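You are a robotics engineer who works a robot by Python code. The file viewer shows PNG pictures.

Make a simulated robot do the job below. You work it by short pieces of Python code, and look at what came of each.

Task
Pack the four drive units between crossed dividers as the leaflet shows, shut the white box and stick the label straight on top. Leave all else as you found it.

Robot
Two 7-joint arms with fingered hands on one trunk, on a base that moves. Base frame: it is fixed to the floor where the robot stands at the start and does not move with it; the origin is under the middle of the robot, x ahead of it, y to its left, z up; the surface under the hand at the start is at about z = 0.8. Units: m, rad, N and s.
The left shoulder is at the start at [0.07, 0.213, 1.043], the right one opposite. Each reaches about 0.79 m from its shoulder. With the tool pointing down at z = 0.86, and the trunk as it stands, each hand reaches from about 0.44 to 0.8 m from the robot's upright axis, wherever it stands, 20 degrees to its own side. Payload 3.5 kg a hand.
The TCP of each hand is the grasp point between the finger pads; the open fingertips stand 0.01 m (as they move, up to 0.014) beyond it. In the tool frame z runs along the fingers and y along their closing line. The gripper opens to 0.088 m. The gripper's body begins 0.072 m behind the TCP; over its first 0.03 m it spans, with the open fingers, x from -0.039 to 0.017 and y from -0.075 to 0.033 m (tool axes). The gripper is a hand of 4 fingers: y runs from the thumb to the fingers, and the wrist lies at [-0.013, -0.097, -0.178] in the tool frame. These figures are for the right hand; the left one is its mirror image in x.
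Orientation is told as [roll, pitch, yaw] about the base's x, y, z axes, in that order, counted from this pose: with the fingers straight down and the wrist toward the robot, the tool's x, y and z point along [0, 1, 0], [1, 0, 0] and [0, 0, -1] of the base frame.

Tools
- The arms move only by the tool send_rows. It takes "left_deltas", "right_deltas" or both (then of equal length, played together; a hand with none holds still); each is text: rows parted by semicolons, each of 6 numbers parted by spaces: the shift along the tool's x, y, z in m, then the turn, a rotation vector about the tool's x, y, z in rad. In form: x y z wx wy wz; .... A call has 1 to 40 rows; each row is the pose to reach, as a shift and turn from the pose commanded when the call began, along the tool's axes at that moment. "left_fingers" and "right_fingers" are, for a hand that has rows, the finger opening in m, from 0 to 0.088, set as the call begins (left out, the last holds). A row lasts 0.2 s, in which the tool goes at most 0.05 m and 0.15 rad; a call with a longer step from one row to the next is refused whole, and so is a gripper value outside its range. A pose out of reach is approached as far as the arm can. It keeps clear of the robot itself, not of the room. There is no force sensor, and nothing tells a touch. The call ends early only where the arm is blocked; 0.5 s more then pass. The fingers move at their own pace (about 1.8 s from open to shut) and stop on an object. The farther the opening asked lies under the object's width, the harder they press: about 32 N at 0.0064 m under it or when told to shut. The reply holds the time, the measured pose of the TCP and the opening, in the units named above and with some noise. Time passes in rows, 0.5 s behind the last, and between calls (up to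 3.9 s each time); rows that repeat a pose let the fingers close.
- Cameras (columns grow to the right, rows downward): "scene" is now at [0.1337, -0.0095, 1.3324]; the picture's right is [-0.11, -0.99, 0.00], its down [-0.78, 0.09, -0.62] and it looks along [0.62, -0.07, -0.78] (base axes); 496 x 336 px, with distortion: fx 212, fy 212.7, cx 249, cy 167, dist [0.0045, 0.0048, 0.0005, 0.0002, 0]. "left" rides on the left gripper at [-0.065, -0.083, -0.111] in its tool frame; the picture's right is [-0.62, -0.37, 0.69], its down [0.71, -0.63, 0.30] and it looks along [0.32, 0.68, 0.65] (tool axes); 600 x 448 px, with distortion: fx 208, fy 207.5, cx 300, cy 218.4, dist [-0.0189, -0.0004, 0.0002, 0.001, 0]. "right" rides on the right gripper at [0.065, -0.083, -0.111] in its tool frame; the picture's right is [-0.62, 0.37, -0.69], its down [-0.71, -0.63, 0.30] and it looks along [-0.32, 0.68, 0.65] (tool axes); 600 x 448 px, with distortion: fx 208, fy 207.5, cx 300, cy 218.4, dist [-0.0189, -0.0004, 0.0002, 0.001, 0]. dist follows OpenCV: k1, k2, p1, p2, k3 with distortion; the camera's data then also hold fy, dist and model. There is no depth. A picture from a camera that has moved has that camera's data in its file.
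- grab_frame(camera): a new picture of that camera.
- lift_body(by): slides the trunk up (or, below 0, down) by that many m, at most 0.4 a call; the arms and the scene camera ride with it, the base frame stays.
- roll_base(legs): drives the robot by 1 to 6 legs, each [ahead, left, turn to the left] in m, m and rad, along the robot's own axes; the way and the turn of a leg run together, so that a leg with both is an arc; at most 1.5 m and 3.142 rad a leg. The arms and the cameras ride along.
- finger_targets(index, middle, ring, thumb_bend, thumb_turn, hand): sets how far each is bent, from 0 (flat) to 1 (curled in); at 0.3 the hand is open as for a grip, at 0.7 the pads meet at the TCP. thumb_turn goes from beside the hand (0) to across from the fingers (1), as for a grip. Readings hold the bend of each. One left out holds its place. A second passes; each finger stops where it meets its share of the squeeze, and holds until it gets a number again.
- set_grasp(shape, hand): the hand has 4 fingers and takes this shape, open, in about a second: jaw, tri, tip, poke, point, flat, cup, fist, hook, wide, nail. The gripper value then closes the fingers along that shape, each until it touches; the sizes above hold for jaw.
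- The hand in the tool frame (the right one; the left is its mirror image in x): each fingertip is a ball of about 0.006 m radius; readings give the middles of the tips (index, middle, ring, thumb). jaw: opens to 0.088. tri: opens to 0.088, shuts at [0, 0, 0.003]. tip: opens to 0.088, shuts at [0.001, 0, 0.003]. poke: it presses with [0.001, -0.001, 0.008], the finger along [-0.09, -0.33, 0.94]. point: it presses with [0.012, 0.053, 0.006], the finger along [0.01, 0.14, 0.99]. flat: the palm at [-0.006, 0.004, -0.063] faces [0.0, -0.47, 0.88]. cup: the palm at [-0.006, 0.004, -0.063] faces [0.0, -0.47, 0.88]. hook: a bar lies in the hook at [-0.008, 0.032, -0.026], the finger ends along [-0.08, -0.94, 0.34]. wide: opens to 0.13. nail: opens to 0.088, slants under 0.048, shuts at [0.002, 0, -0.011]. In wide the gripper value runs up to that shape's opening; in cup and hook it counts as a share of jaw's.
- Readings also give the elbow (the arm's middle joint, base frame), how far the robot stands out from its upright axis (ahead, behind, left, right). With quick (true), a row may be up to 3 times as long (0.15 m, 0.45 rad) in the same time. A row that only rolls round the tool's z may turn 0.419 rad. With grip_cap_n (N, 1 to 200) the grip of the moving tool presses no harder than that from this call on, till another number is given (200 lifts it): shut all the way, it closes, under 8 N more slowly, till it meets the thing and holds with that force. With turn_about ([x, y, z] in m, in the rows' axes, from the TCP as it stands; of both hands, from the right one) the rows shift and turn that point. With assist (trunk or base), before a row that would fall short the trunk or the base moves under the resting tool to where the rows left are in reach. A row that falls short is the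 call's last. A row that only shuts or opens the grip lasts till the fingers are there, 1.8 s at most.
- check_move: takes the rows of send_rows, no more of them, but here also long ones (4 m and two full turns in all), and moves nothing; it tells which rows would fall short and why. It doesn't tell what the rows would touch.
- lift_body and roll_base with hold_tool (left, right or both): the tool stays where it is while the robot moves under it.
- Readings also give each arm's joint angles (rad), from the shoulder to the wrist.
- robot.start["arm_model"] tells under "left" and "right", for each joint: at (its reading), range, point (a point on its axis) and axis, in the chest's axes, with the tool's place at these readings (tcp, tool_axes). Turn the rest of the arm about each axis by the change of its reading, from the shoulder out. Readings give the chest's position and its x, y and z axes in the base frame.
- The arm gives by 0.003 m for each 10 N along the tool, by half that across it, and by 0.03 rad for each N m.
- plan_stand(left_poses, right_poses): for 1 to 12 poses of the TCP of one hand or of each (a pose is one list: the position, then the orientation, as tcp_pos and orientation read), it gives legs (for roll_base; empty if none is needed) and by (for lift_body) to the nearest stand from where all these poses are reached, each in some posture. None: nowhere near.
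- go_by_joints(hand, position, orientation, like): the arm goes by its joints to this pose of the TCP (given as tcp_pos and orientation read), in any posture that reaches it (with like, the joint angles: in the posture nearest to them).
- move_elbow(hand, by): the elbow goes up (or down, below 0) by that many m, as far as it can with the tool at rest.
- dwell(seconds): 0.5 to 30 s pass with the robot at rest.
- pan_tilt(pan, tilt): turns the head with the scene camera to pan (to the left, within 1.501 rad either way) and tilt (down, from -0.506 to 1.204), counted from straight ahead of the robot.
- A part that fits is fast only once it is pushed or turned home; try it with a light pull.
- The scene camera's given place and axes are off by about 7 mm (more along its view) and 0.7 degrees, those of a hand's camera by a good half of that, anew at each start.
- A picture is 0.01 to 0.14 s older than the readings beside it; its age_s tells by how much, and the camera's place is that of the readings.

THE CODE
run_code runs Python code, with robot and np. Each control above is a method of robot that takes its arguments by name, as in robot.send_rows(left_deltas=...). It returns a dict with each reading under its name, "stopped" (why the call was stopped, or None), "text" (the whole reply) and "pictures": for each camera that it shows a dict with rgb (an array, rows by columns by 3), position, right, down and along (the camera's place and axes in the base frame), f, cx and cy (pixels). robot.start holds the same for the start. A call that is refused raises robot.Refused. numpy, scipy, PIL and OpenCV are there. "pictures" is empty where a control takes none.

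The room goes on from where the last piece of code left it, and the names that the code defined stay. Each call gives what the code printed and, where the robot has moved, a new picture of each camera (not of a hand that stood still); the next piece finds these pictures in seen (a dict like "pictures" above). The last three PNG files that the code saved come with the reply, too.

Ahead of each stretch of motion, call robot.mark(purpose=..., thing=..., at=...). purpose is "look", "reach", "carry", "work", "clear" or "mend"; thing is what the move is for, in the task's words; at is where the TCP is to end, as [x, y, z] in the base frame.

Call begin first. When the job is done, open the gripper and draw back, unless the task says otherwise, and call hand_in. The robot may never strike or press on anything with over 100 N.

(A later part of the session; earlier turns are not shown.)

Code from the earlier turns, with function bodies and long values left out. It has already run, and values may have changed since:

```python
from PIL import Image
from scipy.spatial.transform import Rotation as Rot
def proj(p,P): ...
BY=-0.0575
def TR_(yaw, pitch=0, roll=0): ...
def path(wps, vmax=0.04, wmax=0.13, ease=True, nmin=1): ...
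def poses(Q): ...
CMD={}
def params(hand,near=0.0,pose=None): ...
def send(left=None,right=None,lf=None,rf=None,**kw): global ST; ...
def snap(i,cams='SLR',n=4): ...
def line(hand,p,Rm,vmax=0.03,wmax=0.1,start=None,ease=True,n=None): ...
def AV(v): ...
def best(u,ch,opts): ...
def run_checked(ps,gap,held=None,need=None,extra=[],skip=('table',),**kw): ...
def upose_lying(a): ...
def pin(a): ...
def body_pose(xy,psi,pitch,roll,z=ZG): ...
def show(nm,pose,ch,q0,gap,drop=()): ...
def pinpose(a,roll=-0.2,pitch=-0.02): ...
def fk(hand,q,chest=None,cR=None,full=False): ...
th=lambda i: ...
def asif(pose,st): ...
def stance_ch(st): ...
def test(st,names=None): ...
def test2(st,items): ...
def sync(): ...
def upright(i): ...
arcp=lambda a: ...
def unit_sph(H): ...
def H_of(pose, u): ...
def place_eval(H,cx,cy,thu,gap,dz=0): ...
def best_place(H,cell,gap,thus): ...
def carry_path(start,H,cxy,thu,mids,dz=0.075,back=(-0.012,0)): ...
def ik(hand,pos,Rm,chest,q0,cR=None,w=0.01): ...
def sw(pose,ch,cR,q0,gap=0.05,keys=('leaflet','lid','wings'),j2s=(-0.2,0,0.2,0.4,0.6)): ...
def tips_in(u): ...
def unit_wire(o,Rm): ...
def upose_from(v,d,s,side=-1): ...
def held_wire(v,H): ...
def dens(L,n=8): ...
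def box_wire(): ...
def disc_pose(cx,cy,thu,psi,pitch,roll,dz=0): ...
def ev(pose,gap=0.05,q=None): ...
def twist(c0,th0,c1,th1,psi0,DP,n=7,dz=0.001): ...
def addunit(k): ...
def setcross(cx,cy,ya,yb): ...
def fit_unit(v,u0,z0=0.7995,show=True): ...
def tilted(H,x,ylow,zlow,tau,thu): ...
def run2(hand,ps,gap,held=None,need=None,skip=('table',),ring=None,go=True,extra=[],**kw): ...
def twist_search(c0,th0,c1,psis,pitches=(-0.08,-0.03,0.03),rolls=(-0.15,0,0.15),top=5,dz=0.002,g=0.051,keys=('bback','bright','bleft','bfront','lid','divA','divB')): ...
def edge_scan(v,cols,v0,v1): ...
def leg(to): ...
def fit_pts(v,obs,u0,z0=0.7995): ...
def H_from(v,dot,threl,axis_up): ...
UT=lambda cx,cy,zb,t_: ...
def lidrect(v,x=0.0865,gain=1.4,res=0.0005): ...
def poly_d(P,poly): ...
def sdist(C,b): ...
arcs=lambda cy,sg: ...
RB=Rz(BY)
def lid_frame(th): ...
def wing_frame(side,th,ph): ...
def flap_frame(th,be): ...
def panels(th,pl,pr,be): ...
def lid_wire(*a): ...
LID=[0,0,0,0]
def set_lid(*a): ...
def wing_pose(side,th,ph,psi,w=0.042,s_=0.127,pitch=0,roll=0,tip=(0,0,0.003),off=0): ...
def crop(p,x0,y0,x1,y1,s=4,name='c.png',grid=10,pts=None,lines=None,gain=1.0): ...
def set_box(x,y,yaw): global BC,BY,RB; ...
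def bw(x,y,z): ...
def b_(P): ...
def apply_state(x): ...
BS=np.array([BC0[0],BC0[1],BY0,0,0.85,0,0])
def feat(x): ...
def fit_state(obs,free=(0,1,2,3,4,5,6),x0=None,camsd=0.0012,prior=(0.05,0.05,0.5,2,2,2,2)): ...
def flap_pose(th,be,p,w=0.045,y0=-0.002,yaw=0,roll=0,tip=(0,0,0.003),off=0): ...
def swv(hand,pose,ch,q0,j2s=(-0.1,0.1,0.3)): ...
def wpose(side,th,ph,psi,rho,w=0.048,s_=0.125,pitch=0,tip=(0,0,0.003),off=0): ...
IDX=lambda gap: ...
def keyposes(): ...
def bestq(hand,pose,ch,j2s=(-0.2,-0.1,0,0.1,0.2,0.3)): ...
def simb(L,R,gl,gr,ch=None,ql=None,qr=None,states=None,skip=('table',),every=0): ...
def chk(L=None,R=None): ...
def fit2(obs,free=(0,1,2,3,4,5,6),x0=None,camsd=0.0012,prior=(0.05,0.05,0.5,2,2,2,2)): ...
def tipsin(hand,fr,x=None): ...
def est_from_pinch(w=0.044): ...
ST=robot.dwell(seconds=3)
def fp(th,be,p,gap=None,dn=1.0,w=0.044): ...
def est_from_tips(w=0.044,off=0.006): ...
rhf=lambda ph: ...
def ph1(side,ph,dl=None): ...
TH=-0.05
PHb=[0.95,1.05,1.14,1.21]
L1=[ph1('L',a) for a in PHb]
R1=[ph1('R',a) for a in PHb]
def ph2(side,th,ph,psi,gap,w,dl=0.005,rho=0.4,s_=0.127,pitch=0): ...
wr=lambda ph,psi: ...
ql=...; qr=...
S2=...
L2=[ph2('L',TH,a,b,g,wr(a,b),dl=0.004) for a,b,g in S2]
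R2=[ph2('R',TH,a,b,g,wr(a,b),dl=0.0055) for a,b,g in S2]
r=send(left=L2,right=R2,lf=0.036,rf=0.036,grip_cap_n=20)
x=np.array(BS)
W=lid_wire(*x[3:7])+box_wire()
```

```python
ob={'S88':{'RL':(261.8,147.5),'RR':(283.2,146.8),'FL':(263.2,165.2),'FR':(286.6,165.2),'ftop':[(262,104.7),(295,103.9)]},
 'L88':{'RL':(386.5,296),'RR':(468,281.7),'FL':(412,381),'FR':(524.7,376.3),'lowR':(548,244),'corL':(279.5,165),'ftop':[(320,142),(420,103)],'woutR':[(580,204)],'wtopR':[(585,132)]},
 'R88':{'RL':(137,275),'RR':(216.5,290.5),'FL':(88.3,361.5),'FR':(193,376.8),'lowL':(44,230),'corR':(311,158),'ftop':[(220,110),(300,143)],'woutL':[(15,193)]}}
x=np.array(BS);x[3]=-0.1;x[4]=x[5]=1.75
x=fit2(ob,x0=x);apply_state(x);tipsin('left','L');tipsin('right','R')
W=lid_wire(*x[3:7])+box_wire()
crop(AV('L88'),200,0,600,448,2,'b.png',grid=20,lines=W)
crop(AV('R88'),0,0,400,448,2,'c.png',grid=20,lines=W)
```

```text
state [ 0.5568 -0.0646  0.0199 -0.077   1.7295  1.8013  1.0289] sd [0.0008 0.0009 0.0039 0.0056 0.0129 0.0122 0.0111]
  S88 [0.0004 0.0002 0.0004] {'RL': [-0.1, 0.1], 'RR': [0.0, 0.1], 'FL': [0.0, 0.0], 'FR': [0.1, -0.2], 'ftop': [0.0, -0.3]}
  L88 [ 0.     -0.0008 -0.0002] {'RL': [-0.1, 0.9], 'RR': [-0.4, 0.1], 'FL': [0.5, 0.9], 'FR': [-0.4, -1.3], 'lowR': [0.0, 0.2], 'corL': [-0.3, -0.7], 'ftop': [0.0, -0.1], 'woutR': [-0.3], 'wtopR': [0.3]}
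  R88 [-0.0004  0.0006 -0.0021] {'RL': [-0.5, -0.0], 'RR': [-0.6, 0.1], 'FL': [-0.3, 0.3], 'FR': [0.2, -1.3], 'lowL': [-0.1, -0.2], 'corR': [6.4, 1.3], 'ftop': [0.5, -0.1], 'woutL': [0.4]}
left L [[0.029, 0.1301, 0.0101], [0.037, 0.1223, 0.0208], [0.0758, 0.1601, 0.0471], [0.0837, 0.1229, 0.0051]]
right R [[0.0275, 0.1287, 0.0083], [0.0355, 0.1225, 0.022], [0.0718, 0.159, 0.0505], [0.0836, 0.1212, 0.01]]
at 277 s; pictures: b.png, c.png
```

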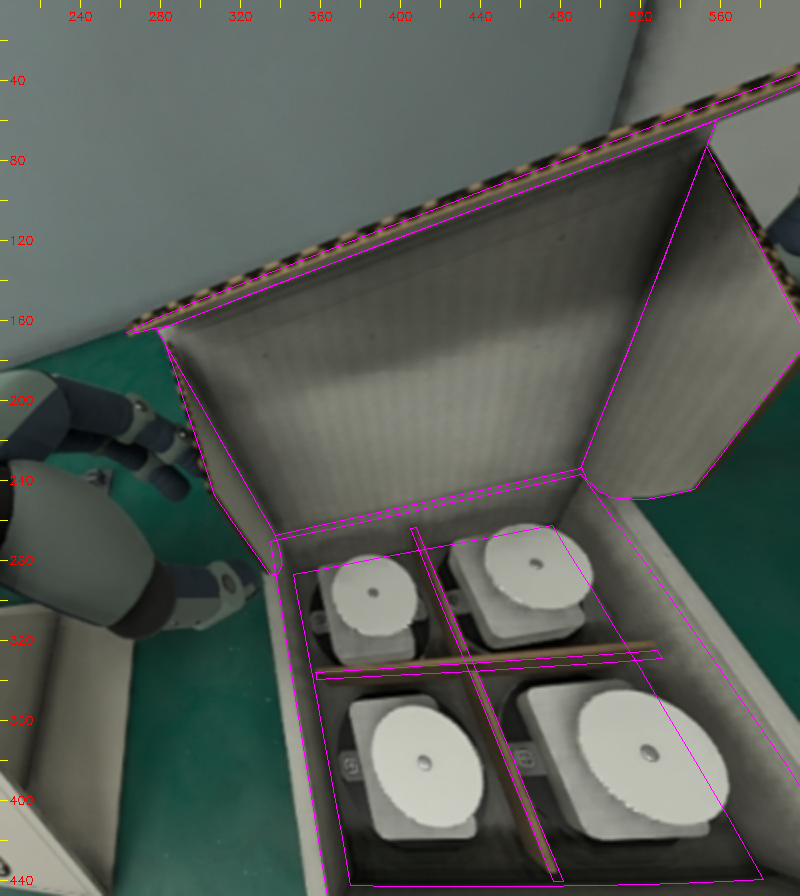

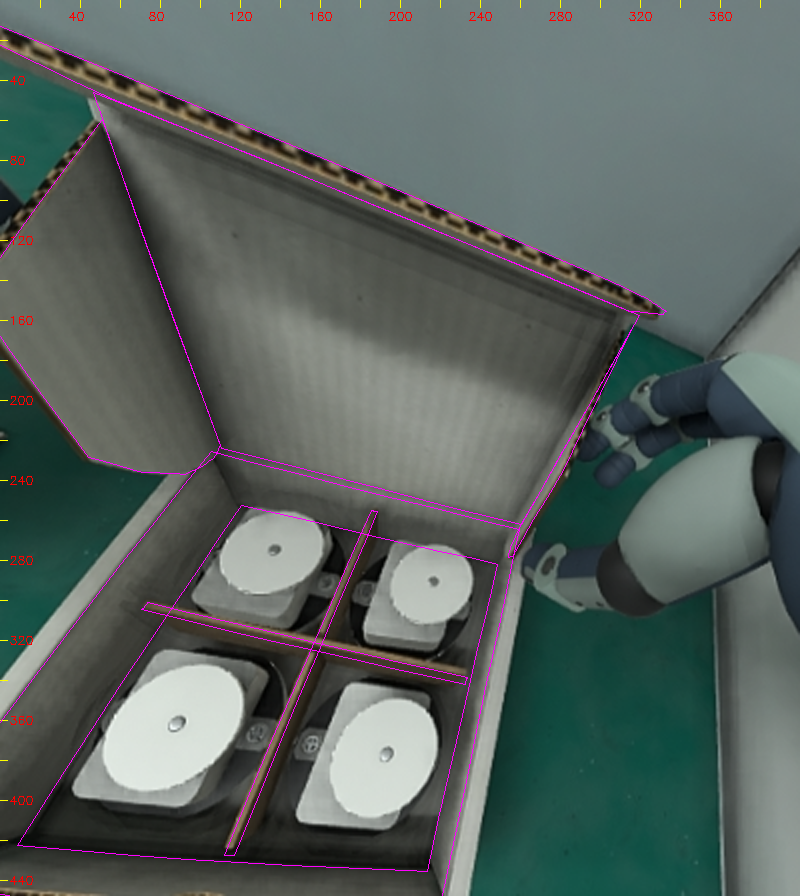

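```python
def lower(hand,th0,ths,dy,tip=None,dpitch=0):
    p,Rm=CMD[hand];tip=np.array(ST[hand+'_fingertips'][0]) if tip is None else tip
    o,s,y,n=lid_frame(th0);c=p+Rm@tip-o;a=np.array([c@y,c@s,c@n]);out=[]
    for i,t in enumerate(ths):
        f=(t-th0)/(ths[-1]-th0);o,s,y,n=lid_frame(t);R2=Rot.from_rotvec(-y*dpitch*f).as_matrix()@Rm
        out.append((o+y*(a[0]+dy*f)+s*a[1]+n*a[2]-R2@tip,R2))
    return out
ths=[-0.045,0.02,0.11,0.21,0.31,0.40,0.45]
L3=lower('left',BS[3],ths,0.001);R3=lower('right',BS[3],ths,-0.003)
allt=list(np.linspace(0,1.1,12))
simb(lower('left',BS[3],allt,0.002),lower('right',BS[3],allt,-0.004),0.04,0.04,states=[(t,1.66,1.66,1.03) for t in allt],skip=('table','wingL','wingR'))
chk(L3,R3)
robot.mark(purpose='work',thing='lid of the white box',at=[float(v) for v in R3[-1][0]])
r=send(left=L3,right=R3);print(r['left_fingertips'],r['right_fingertips'])
x=np.array(BS);x[3]=0.44;x[4]=x[5]=1.7;apply_state(x);tipsin('left','L',x);tipsin('right','R',x)
snap(89)
W=lid_wire(*x[3:7])+box_wire()
crop(AV('S89'),210,70,340,195,7,'a.png',lines=W)
crop(AV('L89'),200,0,600,448,2,'b.png',grid=20,lines=W)
crop(AV('R89'),0,0,400,448,2,'c.png',grid=20,lines=W)
```

```text
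left {'flap': (-0.0017, 24, 11), 'lid': (0.0154, 2, 11), 'bleft': (0.0197, 7, 11), 'bfront': (0.024, 21, 11), 'uFL': (0.0363, 0, 11)} margin 0.37
right {'flap': (-0.0028, 24, 11), 'lid': (0.0114, 2, 10), 'bright': (0.0233, 7, 11), 'bfront': (0.0272, 21, 11), 'uFR': (0.0403, 0, 11)} margin 0.55
hands (0.053, (45, 45), 0) elbow y -0.262 [ 1.76 -0.03  0.74  1.86  0.93  0.75  0.93] [ 1.96  0.22  0.13  1.94 -0.15  0.65  0.07]
every row is in reach
left fingertips at the last pose, as now bent (base frame): [[0.554, 0.022, 0.973], [0.55, 0.036, 0.968], [0.51, 0.055, 1.009], [0.507, 0.012, 0.972]]
right fingertips at the last pose, as now bent (base frame): [[0.56, -0.156, 0.975], [0.555, -0.169, 0.969], [0.517, -0.189, 1.01], [0.511, -0.148, 0.973]]
t 279.1 stopped None chest [0.0079, 0.0457, 1.2652]
left [0.5307, 0.021, 0.9741] [-0.402, 0.003, 0.382] gap 0.0357 q [1.948, 0.066, 0.81, 1.861, 0.899, 0.562, 0.798] elbow [0.3781, 0.2184, 1.3551]
right [0.5343, -0.1573, 0.9749] [0.401, 0.002, -0.319] gap 0.0377 q [2.162, 0.204, 0.162, 1.918, -0.047, 0.443, 0.175] elbow [0.3, -0.2545, 1.401]
 err left [ 0.002  -0.0007  0.0004] [-0.003  0.002  0.   ]
 err right [-0.0003 -0.0022 -0.0004] [ 0.002  0.002 -0.001]
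[[-0.0074, 0.0229, 0.0026], [0.0066, 0.0239, 0.0031], [0.0204, -0.0059, -0.0474], [-0.0003, -0.0249, 0.0017]] [[0.0076, 0.0239, 0.0034], [-0.0081, 0.0239, 0.0022], [-0.0218, -0.006, -0.0467], [-0.0015, -0.0253, 0.0026]]
left L [[0.0358, 0.1288, 0.0065], [0.0399, 0.1249, 0.0194], [0.0552, 0.1789, 0.0414], [0.0802, 0.1472, 0.0017]]
right R [[0.0345, 0.1284, 0.0074], [0.0393, 0.126, 0.0222], [0.0546, 0.1784, 0.0443], [0.0809, 0.1469, 0.0052]]
at 279 s; pictures: scene, right, left, a.png, b.png, c.png
```

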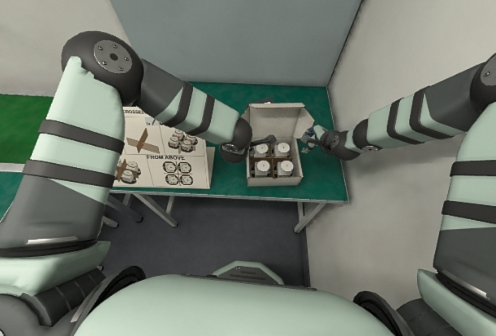

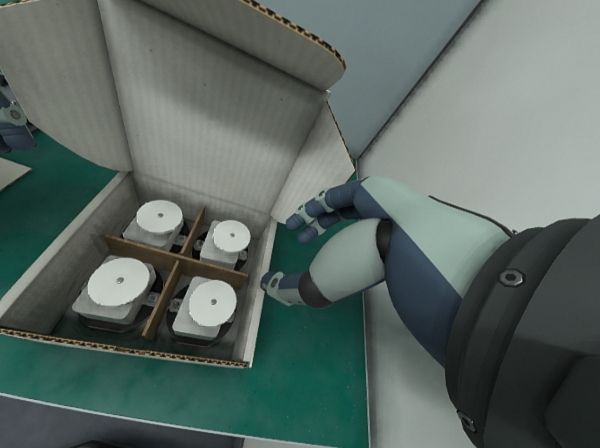

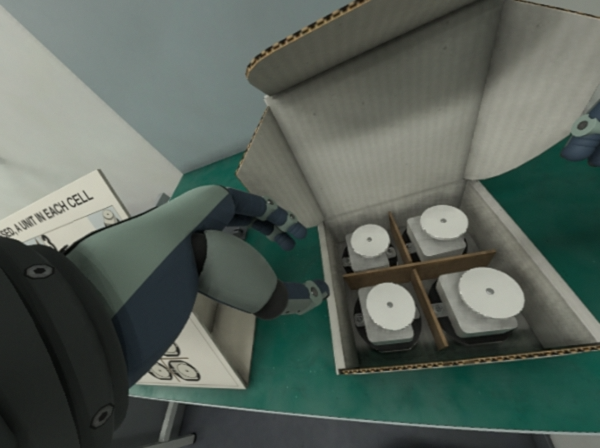

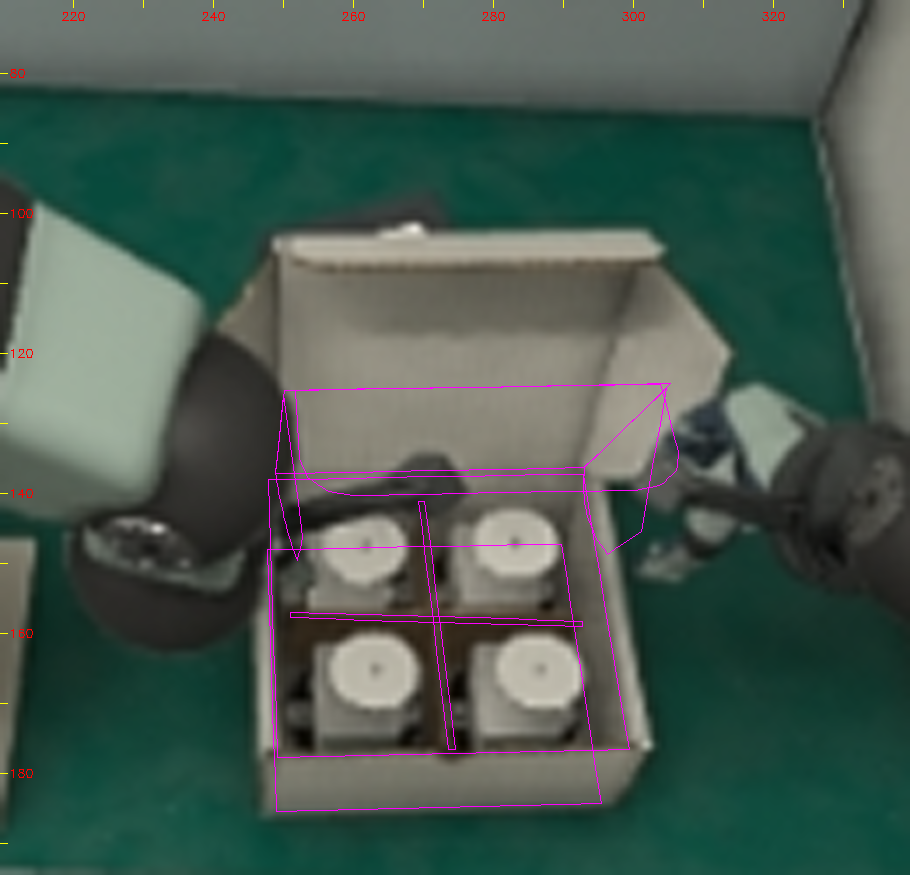

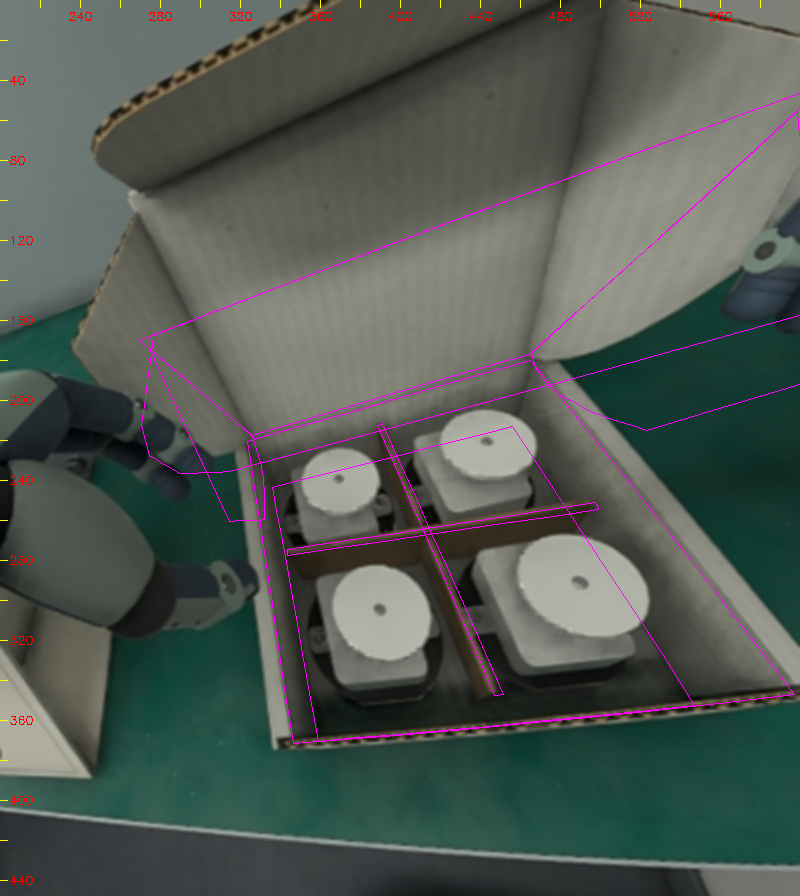

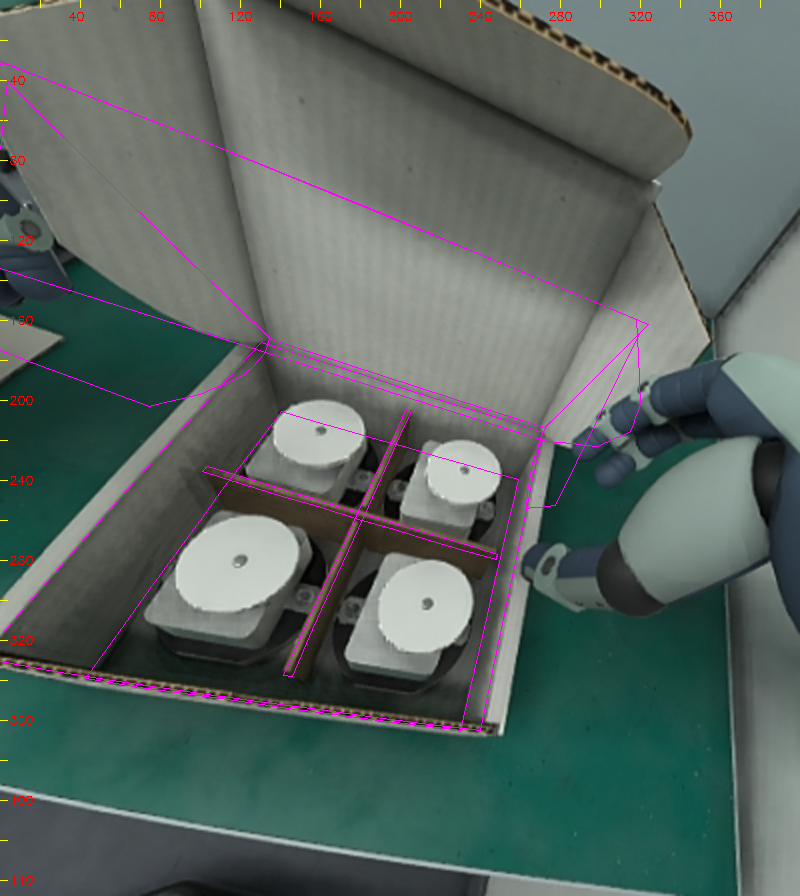

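```python
ob={'S89':{'RL':(261.8,147.5),'RR':(283.1,146.9),'FL':(263.2,165.2),'FR':(286.6,165.2),'ftop':[(262,107.5),(295,106.9)],'tipR':(314.0,120.0)},
 'L89':{'RL':(369,239),'RR':(443.2,220),'FL':(389.7,304.3),'FR':(489.7,291),'tipL':(237,174),'corL':(265.5,98),'ftop':[(290,37),(350,6)],'cFL':(337,373.5)},
 'R89':{'RL':(160.3,214.7),'RR':(232.3,234.7),'FL':(119.8,280),'FR':(213.5,301.3),'tipR':(354,170),'corR':(329,92),'ftop':[(260,9),(310,35)],'cFR':(250.5,367)}}
x=np.array(BS);x[3]=0.0;x[4]=x[5]=0.87
x=fit2(ob,x0=x);apply_state(x);tipsin('left','L');tipsin('right','R')
W=lid_wire(*x[3:7])+box_wire()
crop(AV('L89'),200,0,600,448,2,'b.png',grid=20,lines=W)
crop(AV('R89'),0,0,400,448,2,'c.png',grid=20,lines=W)
```

```text
state [ 0.5561 -0.0641  0.0169 -0.0371  0.9111  0.9568  1.0251] sd [0.0009 0.0008 0.0035 0.005  0.029  0.0213 0.0111]
  S89 [ 0.0003 -0.0002 -0.0001] {'RL': [-0.2, 0.2], 'RR': [0.1, 0.2], 'FL': [-0.1, 0.2], 'FR': [0.0, -0.1], 'ftop': [0.4, 0.2], 'tipR': [-0.0, 0.2]}
  L89 [-0.0007 -0.0002 -0.0003] {'RL': [0.2, 0.1], 'RR': [-0.1, 0.1], 'FL': [0.1, 0.4], 'FR': [0.1, -1.4], 'tipL': [-0.0, 0.1], 'corL': [-1.2, -0.9], 'ftop': [-0.9, -0.1], 'cFL': [-0.1, -0.0]}
  R89 [ 0.0003  0.0004 -0.0019] {'RL': [-0.8, 0.0], 'RR': [-0.6, -0.3], 'FL': [-0.9, -0.4], 'FR': [-0.1, -1.0], 'tipR': [0.2, 0.0], 'corR': [2.3, 1.1], 'ftop': [0.7, -0.5], 'cFR': [1.3, 0.3]}
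left L [[0.0727, 0.0977, -0.0547], [0.0829, 0.0917, -0.0471], [0.1272, 0.1313, -0.0565], [0.1033, 0.0942, -0.0919]]
right R [[0.0749, 0.0979, -0.0487], [0.0869, 0.0927, -0.0399], [0.1312, 0.131, -0.0465], [0.1105, 0.0934, -0.0835]]
at 279 s; pictures: b.png, c.png
```

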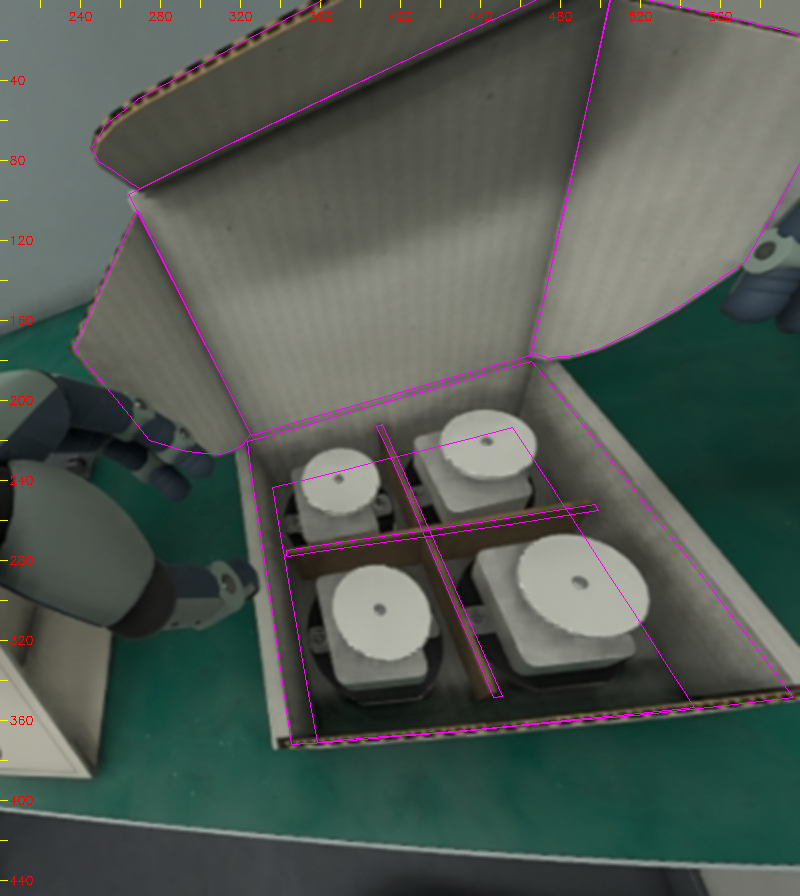

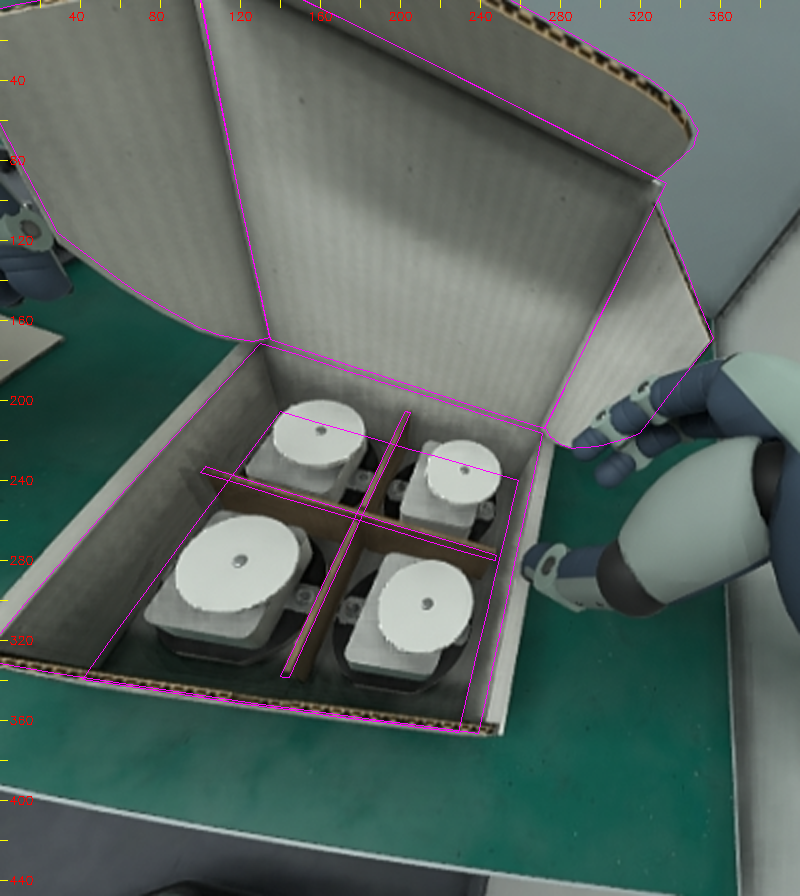

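```python
snap(90,n=8)
def zoom(v,P,r=30,s=8,gain=1.2,lines=None):
    cam=AV(v);u,w=proj(cam,P)[0];x0=int(np.clip(u-r,0,cam['rgb'].shape[1]-2*r));y0=int(np.clip(w-r,0,cam['rgb'].shape[0]-2*r))
    crop(cam,x0,y0,x0+2*r,y0+2*r,s,'z.png',gain=gain,lines=lines);return np.array(Image.open('z.png'))
F=feat(BS)
im=np.vstack([np.hstack([zoom('L90',F['hinL']),zoom('L90',F['hinR'])]),np.hstack([zoom('R90',F['hinL']),zoom('R90',F['hinR'])])])
Image.fromarray(im).save('a.png')
keep=BS.copy()
apply_state(np.array([0.5568,-0.0646,0.0199,-0.077,1.7295,1.8013,1.0289]));F=feat(BS)
im=np.vstack([np.hstack([zoom('L88',F['hinL']),zoom('L88',F['hinR'])]),np.hstack([zoom('R88',F['hinL']),zoom('R88',F['hinR'])])])
Image.fromarray(im).save('b.png')
apply_state(keep)
```

```text
at 279 s; pictures: a.png, z.png, b.png
```

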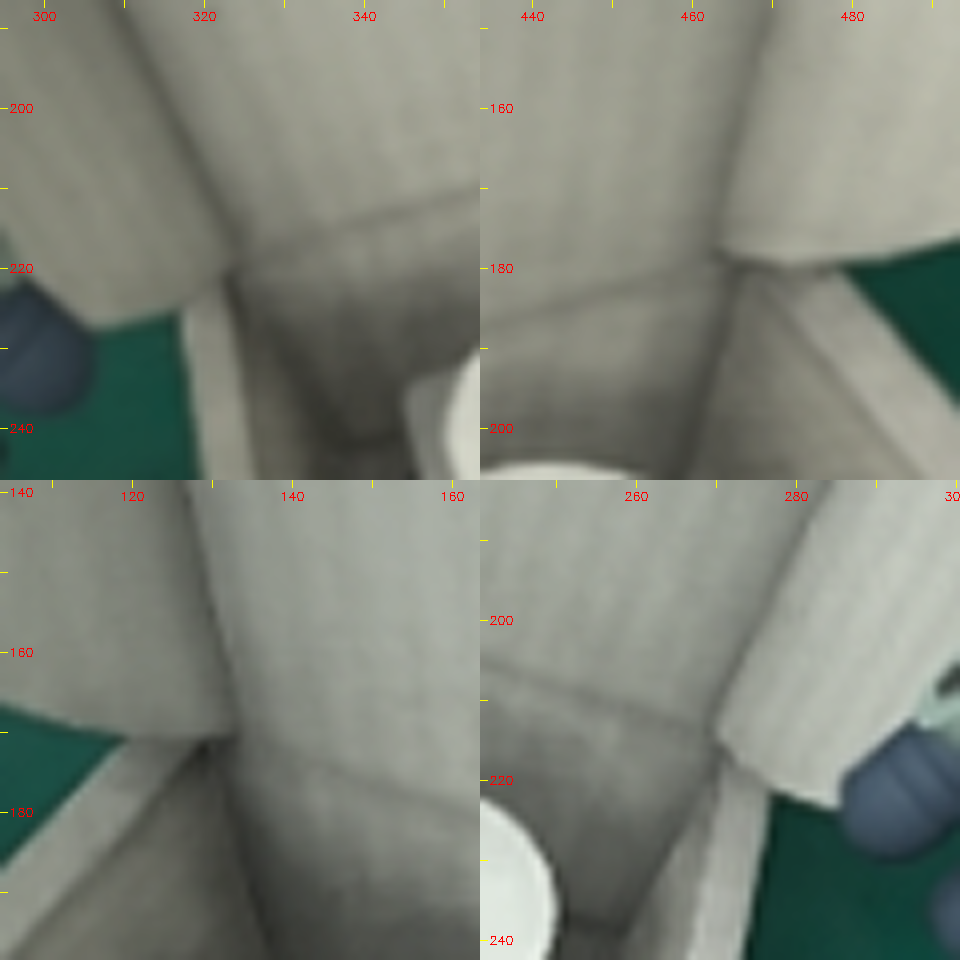

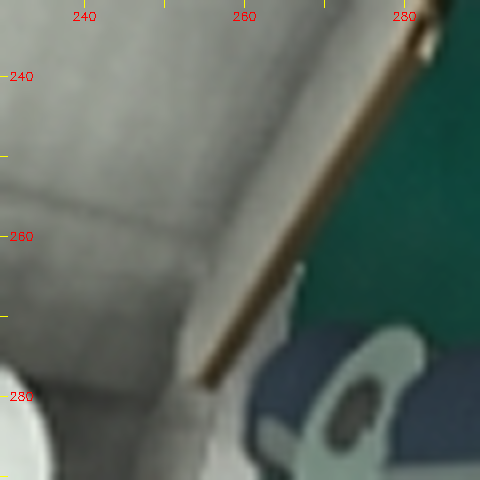

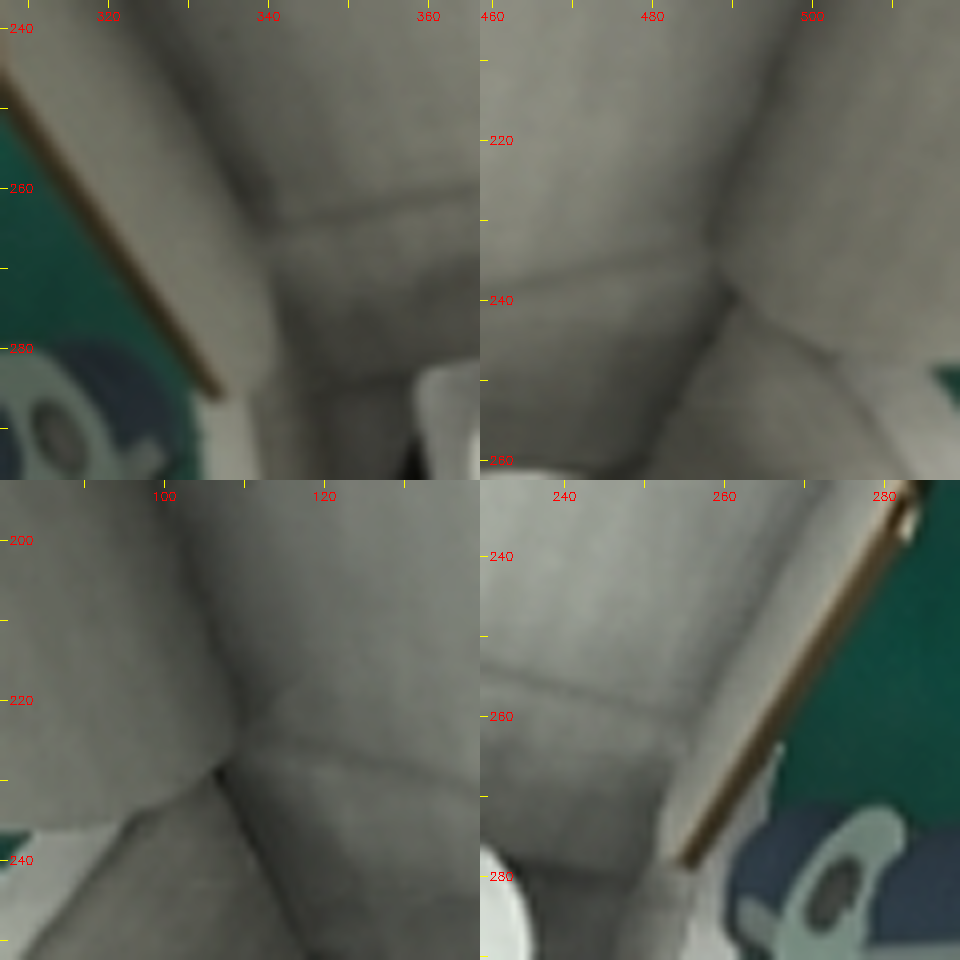

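```python
GAP=0.048
TT=np.array([0,-(GAP/2+0.0062),0.002]);TI=np.array([0.0075,GAP/2+0.0062,0.003])
def ph3(side,th,ph,w,s_=0.126,off=0.009,psi=-0.36,rho=0.32,p=-0.08,dl=0):
    sg=1 if side=='L' else -1;o,u,s,out=wing_frame(side,th,ph)
    Rm=Rot.from_rotvec(-RB[:,1]*p).as_matrix()@TR_(BY+sg*psi,0,-sg*rho)
    return o+u*w+s*s_+out*off-Rm@TT-sg*RB[:,1]*dl,Rm
def lidc(ps,side,th):
    o,s,y,n=lid_frame(th);c=ps[0]+ps[1]@(TI*[-1 if side=='L' else 1,1,1])-o;return np.round([c@y,c@s,-c@n],4)
TH=BS[3]
S3=[(0.93,0.050),(1.05,0.049),(1.2,0.048),(1.35,0.047),(1.5,0.046),(1.6,0.0455),(1.66,0.045)]
L4=[ph3('L',TH,a,w) for a,w in S3];R4=[ph3('R',TH,a,w) for a,w in S3]
print(lidc(L4[0],'L',TH),lidc(L4[-1],'L',TH),lidc(R4[-1],'R',TH))
La=ph3('L',TH,0.91,0.05,off=0.02);Ra=ph3('R',TH,0.957,0.05,off=0.02)
def appr(hand,tgt):
    sg=1 if hand=='left' else -1;p0=params(hand,near=[sg*0.3,0,0]);pg=params(hand,pose=tgt)
    a=lambda f:p0[3:]*(1-f)+pg[3:]*f
    p1=np.r_[0.548,pg[1]+sg*0.006,0.992,a(0.35)];p2=np.r_[0.592,pg[1]+sg*0.022,1.002,a(0.65)];p3=np.r_[pg[:3]+[-0.008,sg*0.010,0],a(0.93)]
    print(p0,pg);return [p0,p1,p2,p3,pg]
Lp=poses(path(appr('left',La),vmax=0.022,wmax=0.11));Rp=poses(path(appr('right',Ra),vmax=0.022,wmax=0.11));print(len(Lp),len(Rp))
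ql,qr=simb(Lp,Rp,GAP,GAP);chk(Lp,Rp)
ql,qr=simb(L4,R4,GAP,GAP,ql=ql,qr=qr,states=[(TH,a,a,1.025) for a,_ in S3])
allt=np.linspace(TH,1.08,12);pp=lambda t:float(np.interp(t,[TH,1.08],[-0.08,0.68]))
L5=[ph3('L',t,1.66,0.045,p=pp(t)) for t in allt];R5=[ph3('R',t,1.66,0.045,p=pp(t)) for t in allt]
print([lidc(L5[i],'L',allt[i]) for i in(0,4,8,11)])
ql,qr=simb(L5,R5,GAP,GAP,ql=ql,qr=qr,states=[(t,1.66,1.66,1.025) for t in allt],every=4)
```

```text
[0.0939 0.1251 0.0192] [0.0617 0.1251 0.0083] [-0.0662  0.1251  0.0083]
[ 0.5287  0.0217  0.9737  0.3816 -0.     -0.4   ] [ 0.6476  0.0589  1.     -0.3442  0.0749 -0.3482]
[ 0.5346 -0.1551  0.9753 -0.3184 -0.      0.4   ] [ 0.6496 -0.1871  1.0001  0.3779  0.0749  0.3482]
10 10
left {'wingL': (0.0046, 1, 3), 'leaflet': (0.0139, 35, 6), 'lid': (0.027, 0, 9), 'flap': (0.0433, 5, 9), 'bleft': (0.0937, 7, 0)} margin 0.51
right {'wingR': (0.0033, 1, 3), 'wall': (0.0093, 68, 6), 'lid': (0.0245, 0, 9), 'flap': (0.0405, 5, 9), 'bright': (0.0956, 7, 0)} margin 0.62
hands (0.076, (45, 45), 0) elbow y -0.289 [ 1.9   0.27  0.6   1.24  0.16 -0.25 -0.38] [ 1.74  0.24  0.22  0.73 -0.45 -0.69 -0.24]
every row is in reach
left fingertips at the last pose, as now bent (base frame): [[0.667, 0.043, 0.998], [0.672, 0.056, 0.993], [0.657, 0.094, 1.037], [0.624, 0.067, 1.0]]
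right fingertips at the last pose, as now bent (base frame): [[0.67, -0.171, 0.998], [0.674, -0.185, 0.993], [0.66, -0.222, 1.038], [0.626, -0.197, 1.0]]
left {'wingL': (0.0009, 21, 4), 'lid': (0.0013, 0, 5), 'flap': (0.005, 5, 6), 'leaflet': (0.035, 37, 0), 'bback': (0.1167, 7, 5)} margin 0.60
right {'wingR': (0.0009, 21, 4), 'lid': (0.0013, 0, 5), 'flap': (0.005, 5, 6), 'wall': (0.0294, 68, 0), 'bback': (0.1167, 7, 5)} margin 0.58
hands (0.12, (1, 1), 6) elbow y -0.265 [ 1.91  0.2   0.64  1.28  0.21 -0.18 -0.32] [ 1.86  0.18  0.17  0.98 -0.42 -0.53 -0.24]
[array([0.0617, 0.1251, 0.0083]), array([0.0617, 0.1181, 0.0077]), array([0.0617, 0.1113, 0.0063]), array([0.0617, 0.1063, 0.0046])]
0 [ 1.91  0.2   0.64  1.28  0.21 -0.18 -0.32] [ 1.86  0.18  0.17  0.98 -0.42 -0.53 -0.24]
4 [ 1.95  0.26  0.59  1.71  0.11  0.41 -0.41] [ 2.01  0.25  0.07  1.51 -0.52  0.04 -0.55]
8 [ 1.84  0.17  0.44  1.86 -0.24  0.93 -0.67] [ 1.86  0.34  0.04  1.69 -0.82  0.42 -0.99]
11 [ 1.7  -0.13  0.1   1.78 -0.68  1.27 -0.77] [ 1.6   0.39  0.08  1.6  -1.14  0.54 -1.35]
left {'lid': (-0.0026, 0, 11), 'wingL': (0.0009, 21, 0), 'flap': (0.005, 5, 0), 'bleft': (0.0153, 21, 11), 'uFL': (0.0273, 21, 11)} margin 0.27
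right {'wall': (-0.0051, 58, 11), 'lid': (-0.0026, 0, 11), 'wingR': (0.0009, 21, 0), 'flap': (0.005, 5, 0), 'bright': (0.0153, 21, 11)} margin 0.33
hands (0.12, (1, 1), 11) elbow y -0.312 [ 1.7  -0.13  0.1   1.78 -0.68  1.27 -0.77] [ 1.6   0.39  0.08  1.6  -1.14  0.54 -1.35]
at 279 s; pictures: scene
```

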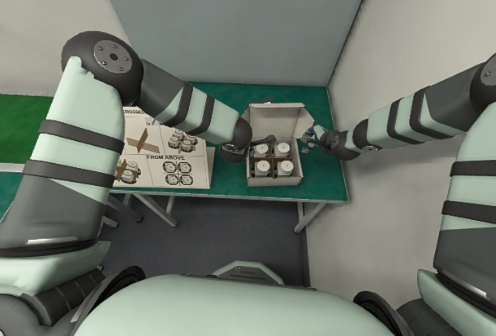

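```python
GAP=0.046
TT=np.array([0,-(GAP/2+0.0062),0.002]);TI=np.array([0.0075,GAP/2+0.0062,0.003])
KW=dict(psi=-0.2,rho=0.27)
L4=[ph3('L',TH,a,w,p=0,**KW) for a,w in S3];R4=[ph3('R',TH,a,w,p=0,**KW) for a,w in S3]
print(lidc(L4[0],'L',TH),lidc(L4[-1],'L',TH),lidc(R4[-1],'R',TH))
La=ph3('L',TH,0.91,0.05,off=0.018,p=0,**KW);Ra=ph3('R',TH,0.957,0.05,off=0.018,p=0,**KW)
def appr(hand,tgt):
    sg=1 if hand=='left' else -1;p0=params(hand,near=[sg*0.3,0,0]);pg=params(hand,pose=tgt)
    a=lambda f:p0[3:]*(1-f)+pg[3:]*f
    p1=np.r_[0.552,pg[1]-sg*0.012,1.018,a(0.35)];p2=np.r_[0.595,pg[1]+sg*0.003,1.038,a(0.68)];p3=np.r_[pg[:3]+[-0.008,sg*0.003,0.024],a(0.93)]
    print(p0,pg);return [p0,p1,p2,p3,pg]
Lp=poses(path(appr('left',La),vmax=0.022,wmax=0.11));Rp=poses(path(appr('right',Ra),vmax=0.022,wmax=0.11));print(len(Lp),len(Rp))
def fine(hand,ps,k=3):
    out=[];prev=CMD[hand]
    for p in ps: out+=line(hand,*p,start=prev,n=k,ease=False);prev=p
    return out
ql,qr=simb(fine('left',Lp),fine('right',Rp),GAP,GAP);chk(Lp,Rp)
ql,qr=simb(L4,R4,GAP,GAP,ql=ql,qr=qr,states=[(TH,a,a,1.025) for a,_ in S3])
for pm in(0.35,0.55):
    allt=np.linspace(TH,1.05,12);pp=lambda t:float(np.interp(t,[TH,1.05],[0,pm]))
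    L5=[ph3('L',t,1.66,0.045,p=pp(t),**KW) for t in allt];R5=[ph3('R',t,1.66,0.045,p=pp(t),**KW) for t in allt]
    print([lidc(L5[i],'L',allt[i]) for i in(0,4,8,11)])
    simb(L5,R5,GAP,GAP,ql=ql,qr=qr,states=[(t,1.66,1.66,1.025) for t in allt],every=4)
```

```text
[0.1032 0.1291 0.021 ] [0.071  0.1291 0.01  ] [-0.0755  0.1291  0.01  ]
[ 0.5287  0.0217  0.9737  0.3816 -0.     -0.4   ] [ 0.6465  0.0621  1.0024 -0.1831  0.     -0.27  ]
[ 0.5346 -0.1551  0.9753 -0.3184 -0.      0.4   ] [ 0.6487 -0.1903  1.0025  0.2169  0.      0.27  ]
10 10
left {'wingL': (0.0038, 0, 12), 'lid': (0.0283, 0, 21), 'leaflet': (0.0341, 37, 29), 'flap': (0.0348, 0, 20), 'bleft': (0.0929, 7, 0)} margin 0.48
right {'wingR': (0.004, 7, 12), 'lid': (0.0258, 0, 21), 'flap': (0.0319, 0, 20), 'wall': (0.0351, 58, 14), 'bright': (0.0948, 7, 0)} margin 0.60
hands (0.06, (45, 45), 0) elbow y -0.271 [ 1.95  0.27  0.64  1.39  0.31  0.02 -0.29] [ 1.92  0.21  0.12  1.08 -0.35 -0.34 -0.24]
every row is in reach
left fingertips at the last pose, as now bent (base frame): [[0.668, 0.05, 1.002], [0.672, 0.064, 0.998], [0.647, 0.096, 1.042], [0.623, 0.066, 1.001]]
right fingertips at the last pose, as now bent (base frame): [[0.671, -0.178, 1.001], [0.673, -0.192, 0.997], [0.65, -0.224, 1.042], [0.624, -0.196, 1.0]]
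left {'wingL': (0.0009, 21, 6), 'lid': (0.0027, 0, 5), 'flap': (0.0048, 5, 6), 'leaflet': (0.0405, 37, 0), 'bback': (0.1218, 7, 5)} margin 0.59
right {'wingR': (0.0009, 21, 6), 'lid': (0.0027, 0, 5), 'flap': (0.0045, 5, 6), 'wall': (0.048, 68, 0), 'bback': (0.1218, 7, 5)} margin 0.55
hands (0.112, (45, 45), 6) elbow y -0.259 [ 1.95  0.19  0.69  1.41  0.36  0.06 -0.21] [ 1.99  0.15  0.13  1.24 -0.3  -0.23 -0.22]
[array([0.071 , 0.1291, 0.01  ]), array([0.071 , 0.1143, 0.0089]), array([0.071 , 0.1002, 0.0038]), array([ 0.071 ,  0.0909, -0.0023])]
0 [ 1.95  0.19  0.69  1.41  0.36  0.06 -0.21] [ 1.99  0.15  0.13  1.24 -0.3  -0.23 -0.22]
4 [ 1.96  0.22  0.66  1.7   0.34  0.43 -0.18] [ 2.05  0.2   0.08  1.57 -0.37  0.13 -0.38]
8 [ 1.87  0.18  0.61  1.82  0.26  0.77 -0.21] [ 1.96  0.25  0.05  1.72 -0.52  0.41 -0.6 ]
11 [ 1.76  0.11  0.52  1.81  0.13  0.97 -0.26] [ 1.81  0.28  0.04  1.7  -0.69  0.56 -0.78]
left {'lid': (-0.0073, 0, 10), 'wingL': (-0.0058, 7, 10), 'flap': (0.0048, 5, 0), 'bleft': (0.0192, 21, 11), 'uFL': (0.0306, 21, 11)} margin 0.51
right {'lid': (-0.0073, 0, 10), 'wingR': (-0.0058, 7, 10), 'flap': (0.0045, 5, 0), 'bright': (0.0192, 21, 11), 'wall': (0.0252, 58, 11)} margin 0.55
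hands (0.112, (45, 45), 0) elbow y -0.282 [ 1.76  0.11  0.52  1.81  0.13  0.97 -0.26] [ 1.81  0.28  0.04  1.7  -0.69  0.56 -0.78]
[array([0.071 , 0.1291, 0.01  ]), array([0.071 , 0.1182, 0.0096]), array([0.071 , 0.1077, 0.007 ]), array([0.071 , 0.1002, 0.0038])]
0 [ 1.95  0.19  0.69  1.41  0.36  0.06 -0.21] [ 1.99  0.15  0.13  1.24 -0.3  -0.23 -0.22]
4 [ 1.96  0.21  0.65  1.74  0.32  0.54 -0.2 ] [ 2.05  0.22  0.08  1.62 -0.41  0.22 -0.44]
8 [ 1.85  0.14  0.55  1.87  0.18  0.98 -0.25] [ 1.91  0.29  0.04  1.76 -0.69  0.57 -0.79]
11 [ 1.74 -0.02  0.39  1.83  0.03  1.24 -0.25] [ 1.69  0.32  0.03  1.69 -1.01  0.71 -1.09]
left {'lid': (-0.0038, 0, 11), 'wingL': (-0.0016, 7, 11), 'flap': (0.0048, 5, 0), 'bleft': (0.0192, 21, 11), 'uFL': (0.0306, 21, 11)} margin 0.38
right {'lid': (-0.0038, 0, 11), 'wingR': (-0.0016, 7, 11), 'flap': (0.0045, 5, 0), 'wall': (0.0143, 58, 11), 'bright': (0.0192, 21, 11)} margin 0.46
hands (0.112, (45, 45), 0) elbow y -0.293 [ 1.74 -0.02  0.39  1.83  0.03  1.24 -0.25] [ 1.69  0.32  0.03  1.69 -1.01  0.71 -1.09]
at 279 s; pictures: scene
```

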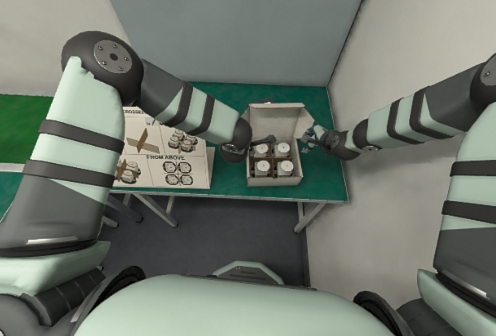

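```python
GAP=0.049
TT=np.array([0,-(GAP/2+0.0062),0.002]);TI=np.array([0.0075,GAP/2+0.0062,0.003])
La=ph3('L',TH,0.91,0.050,off=0.017,p=0,**KW);Ra=ph3('R',TH,0.957,0.050,off=0.017,p=0,**KW)
def appr(hand,tgt):
    sg=1 if hand=='left' else -1;p0=params(hand,near=[sg*0.3,0,0]);pg=params(hand,pose=tgt)
    a=lambda f:p0[3:]*(1-f)+pg[3:]*f
    p1=np.r_[0.546,pg[1]-sg*0.012,1.022,a(0.35)];p2=np.r_[0.590,pg[1]+sg*0.005,1.043,a(0.68)];p3=np.r_[pg[:3]+[-0.008,sg*0.004,0.026],a(0.93)]
    return [p0,p1,p2,p3,pg]
Lp=poses(path(appr('left',La),vmax=0.022,wmax=0.11));Rp=poses(path(appr('right',Ra),vmax=0.022,wmax=0.11))
ql,qr=simb(fine('left',Lp),fine('right',Rp),GAP,GAP);t=chk(Lp,Rp)
assert t.startswith('every')
robot.mark(purpose='mend',thing='side wings and lid of the white box',at=[float(v) for v in Ra[0]])
r=send(left=Lp,right=Rp,lf=GAP,rf=GAP);print(r['left_fingertips'],r['right_fingertips'])
tipsin('left','L');tipsin('right','R')
snap(91)
W=lid_wire(*LID)+box_wire()
crop(AV('S91'),210,70,340,195,7,'a.png',lines=W)
crop(AV('L91'),200,0,600,448,2,'b.png',grid=20,lines=W)
crop(AV('R91'),0,0,400,448,2,'c.png',grid=20,lines=W)
```

```text
left {'wingL': (0.0077, 21, 25), 'lid': (0.0288, 0, 23), 'flap': (0.0345, 0, 22), 'leaflet': (0.0349, 37, 32), 'bleft': (0.093, 7, 0)} margin 0.48
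right {'wingR': (0.0077, 21, 25), 'lid': (0.0262, 0, 23), 'flap': (0.0314, 0, 22), 'wall': (0.0334, 58, 14), 'bright': (0.0948, 7, 0)} margin 0.60
hands (0.059, (45, 45), 0) elbow y -0.273 [ 1.94  0.27  0.65  1.38  0.31  0.01 -0.29] [ 1.92  0.21  0.12  1.07 -0.34 -0.34 -0.24]
every row is in reach
left fingertips at the last pose, as now bent (base frame): [[0.669, 0.049, 1.002], [0.673, 0.063, 0.998], [0.648, 0.095, 1.042], [0.623, 0.065, 1.001]]
right fingertips at the last pose, as now bent (base frame): [[0.672, -0.177, 1.002], [0.674, -0.191, 0.998], [0.65, -0.223, 1.042], [0.625, -0.195, 1.0]]
t 281.9 stopped None chest [0.009, 0.0469, 1.2661]
left [0.648, 0.0633, 1.0049] [-0.266, 0.003, -0.184] gap 0.047 q [1.958, 0.264, 0.634, 1.4, 0.307, 0.014, -0.276] elbow [0.3801, 0.2831, 1.3529]
right [0.6497, -0.1907, 1.0019] [0.268, 0.004, 0.215] gap 0.0474 q [1.929, 0.215, 0.115, 1.096, -0.346, -0.333, -0.241] elbow [0.3246, -0.2604, 1.3404]
 err left [0.0007 0.0023 0.0025] [ 0.004  0.002 -0.001]
 err right [ 0.0002 -0.0016 -0.0006] [-0.003  0.003 -0.002]
[[-0.0068, 0.0306, 0.0029], [0.0071, 0.0298, 0.0031], [0.0204, -0.0059, -0.0474], [0.0002, -0.0307, 0.002]] [[0.0069, 0.0296, 0.0029], [-0.0077, 0.03, 0.0033], [-0.0218, -0.006, -0.0467], [-0.0002, -0.0307, 0.0012]]
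left L [[-0.007, 0.1315, 0.0402], [-0.0005, 0.1277, 0.052], [0.0443, 0.1719, 0.0586], [0.051, 0.1285, 0.0194]]
right R [[-0.0071, 0.1284, 0.0363], [-0.002, 0.1243, 0.0494], [0.043, 0.1677, 0.0585], [0.0509, 0.1263, 0.0187]]
at 282 s; pictures: scene, right, left, a.png, b.png, c.png
```

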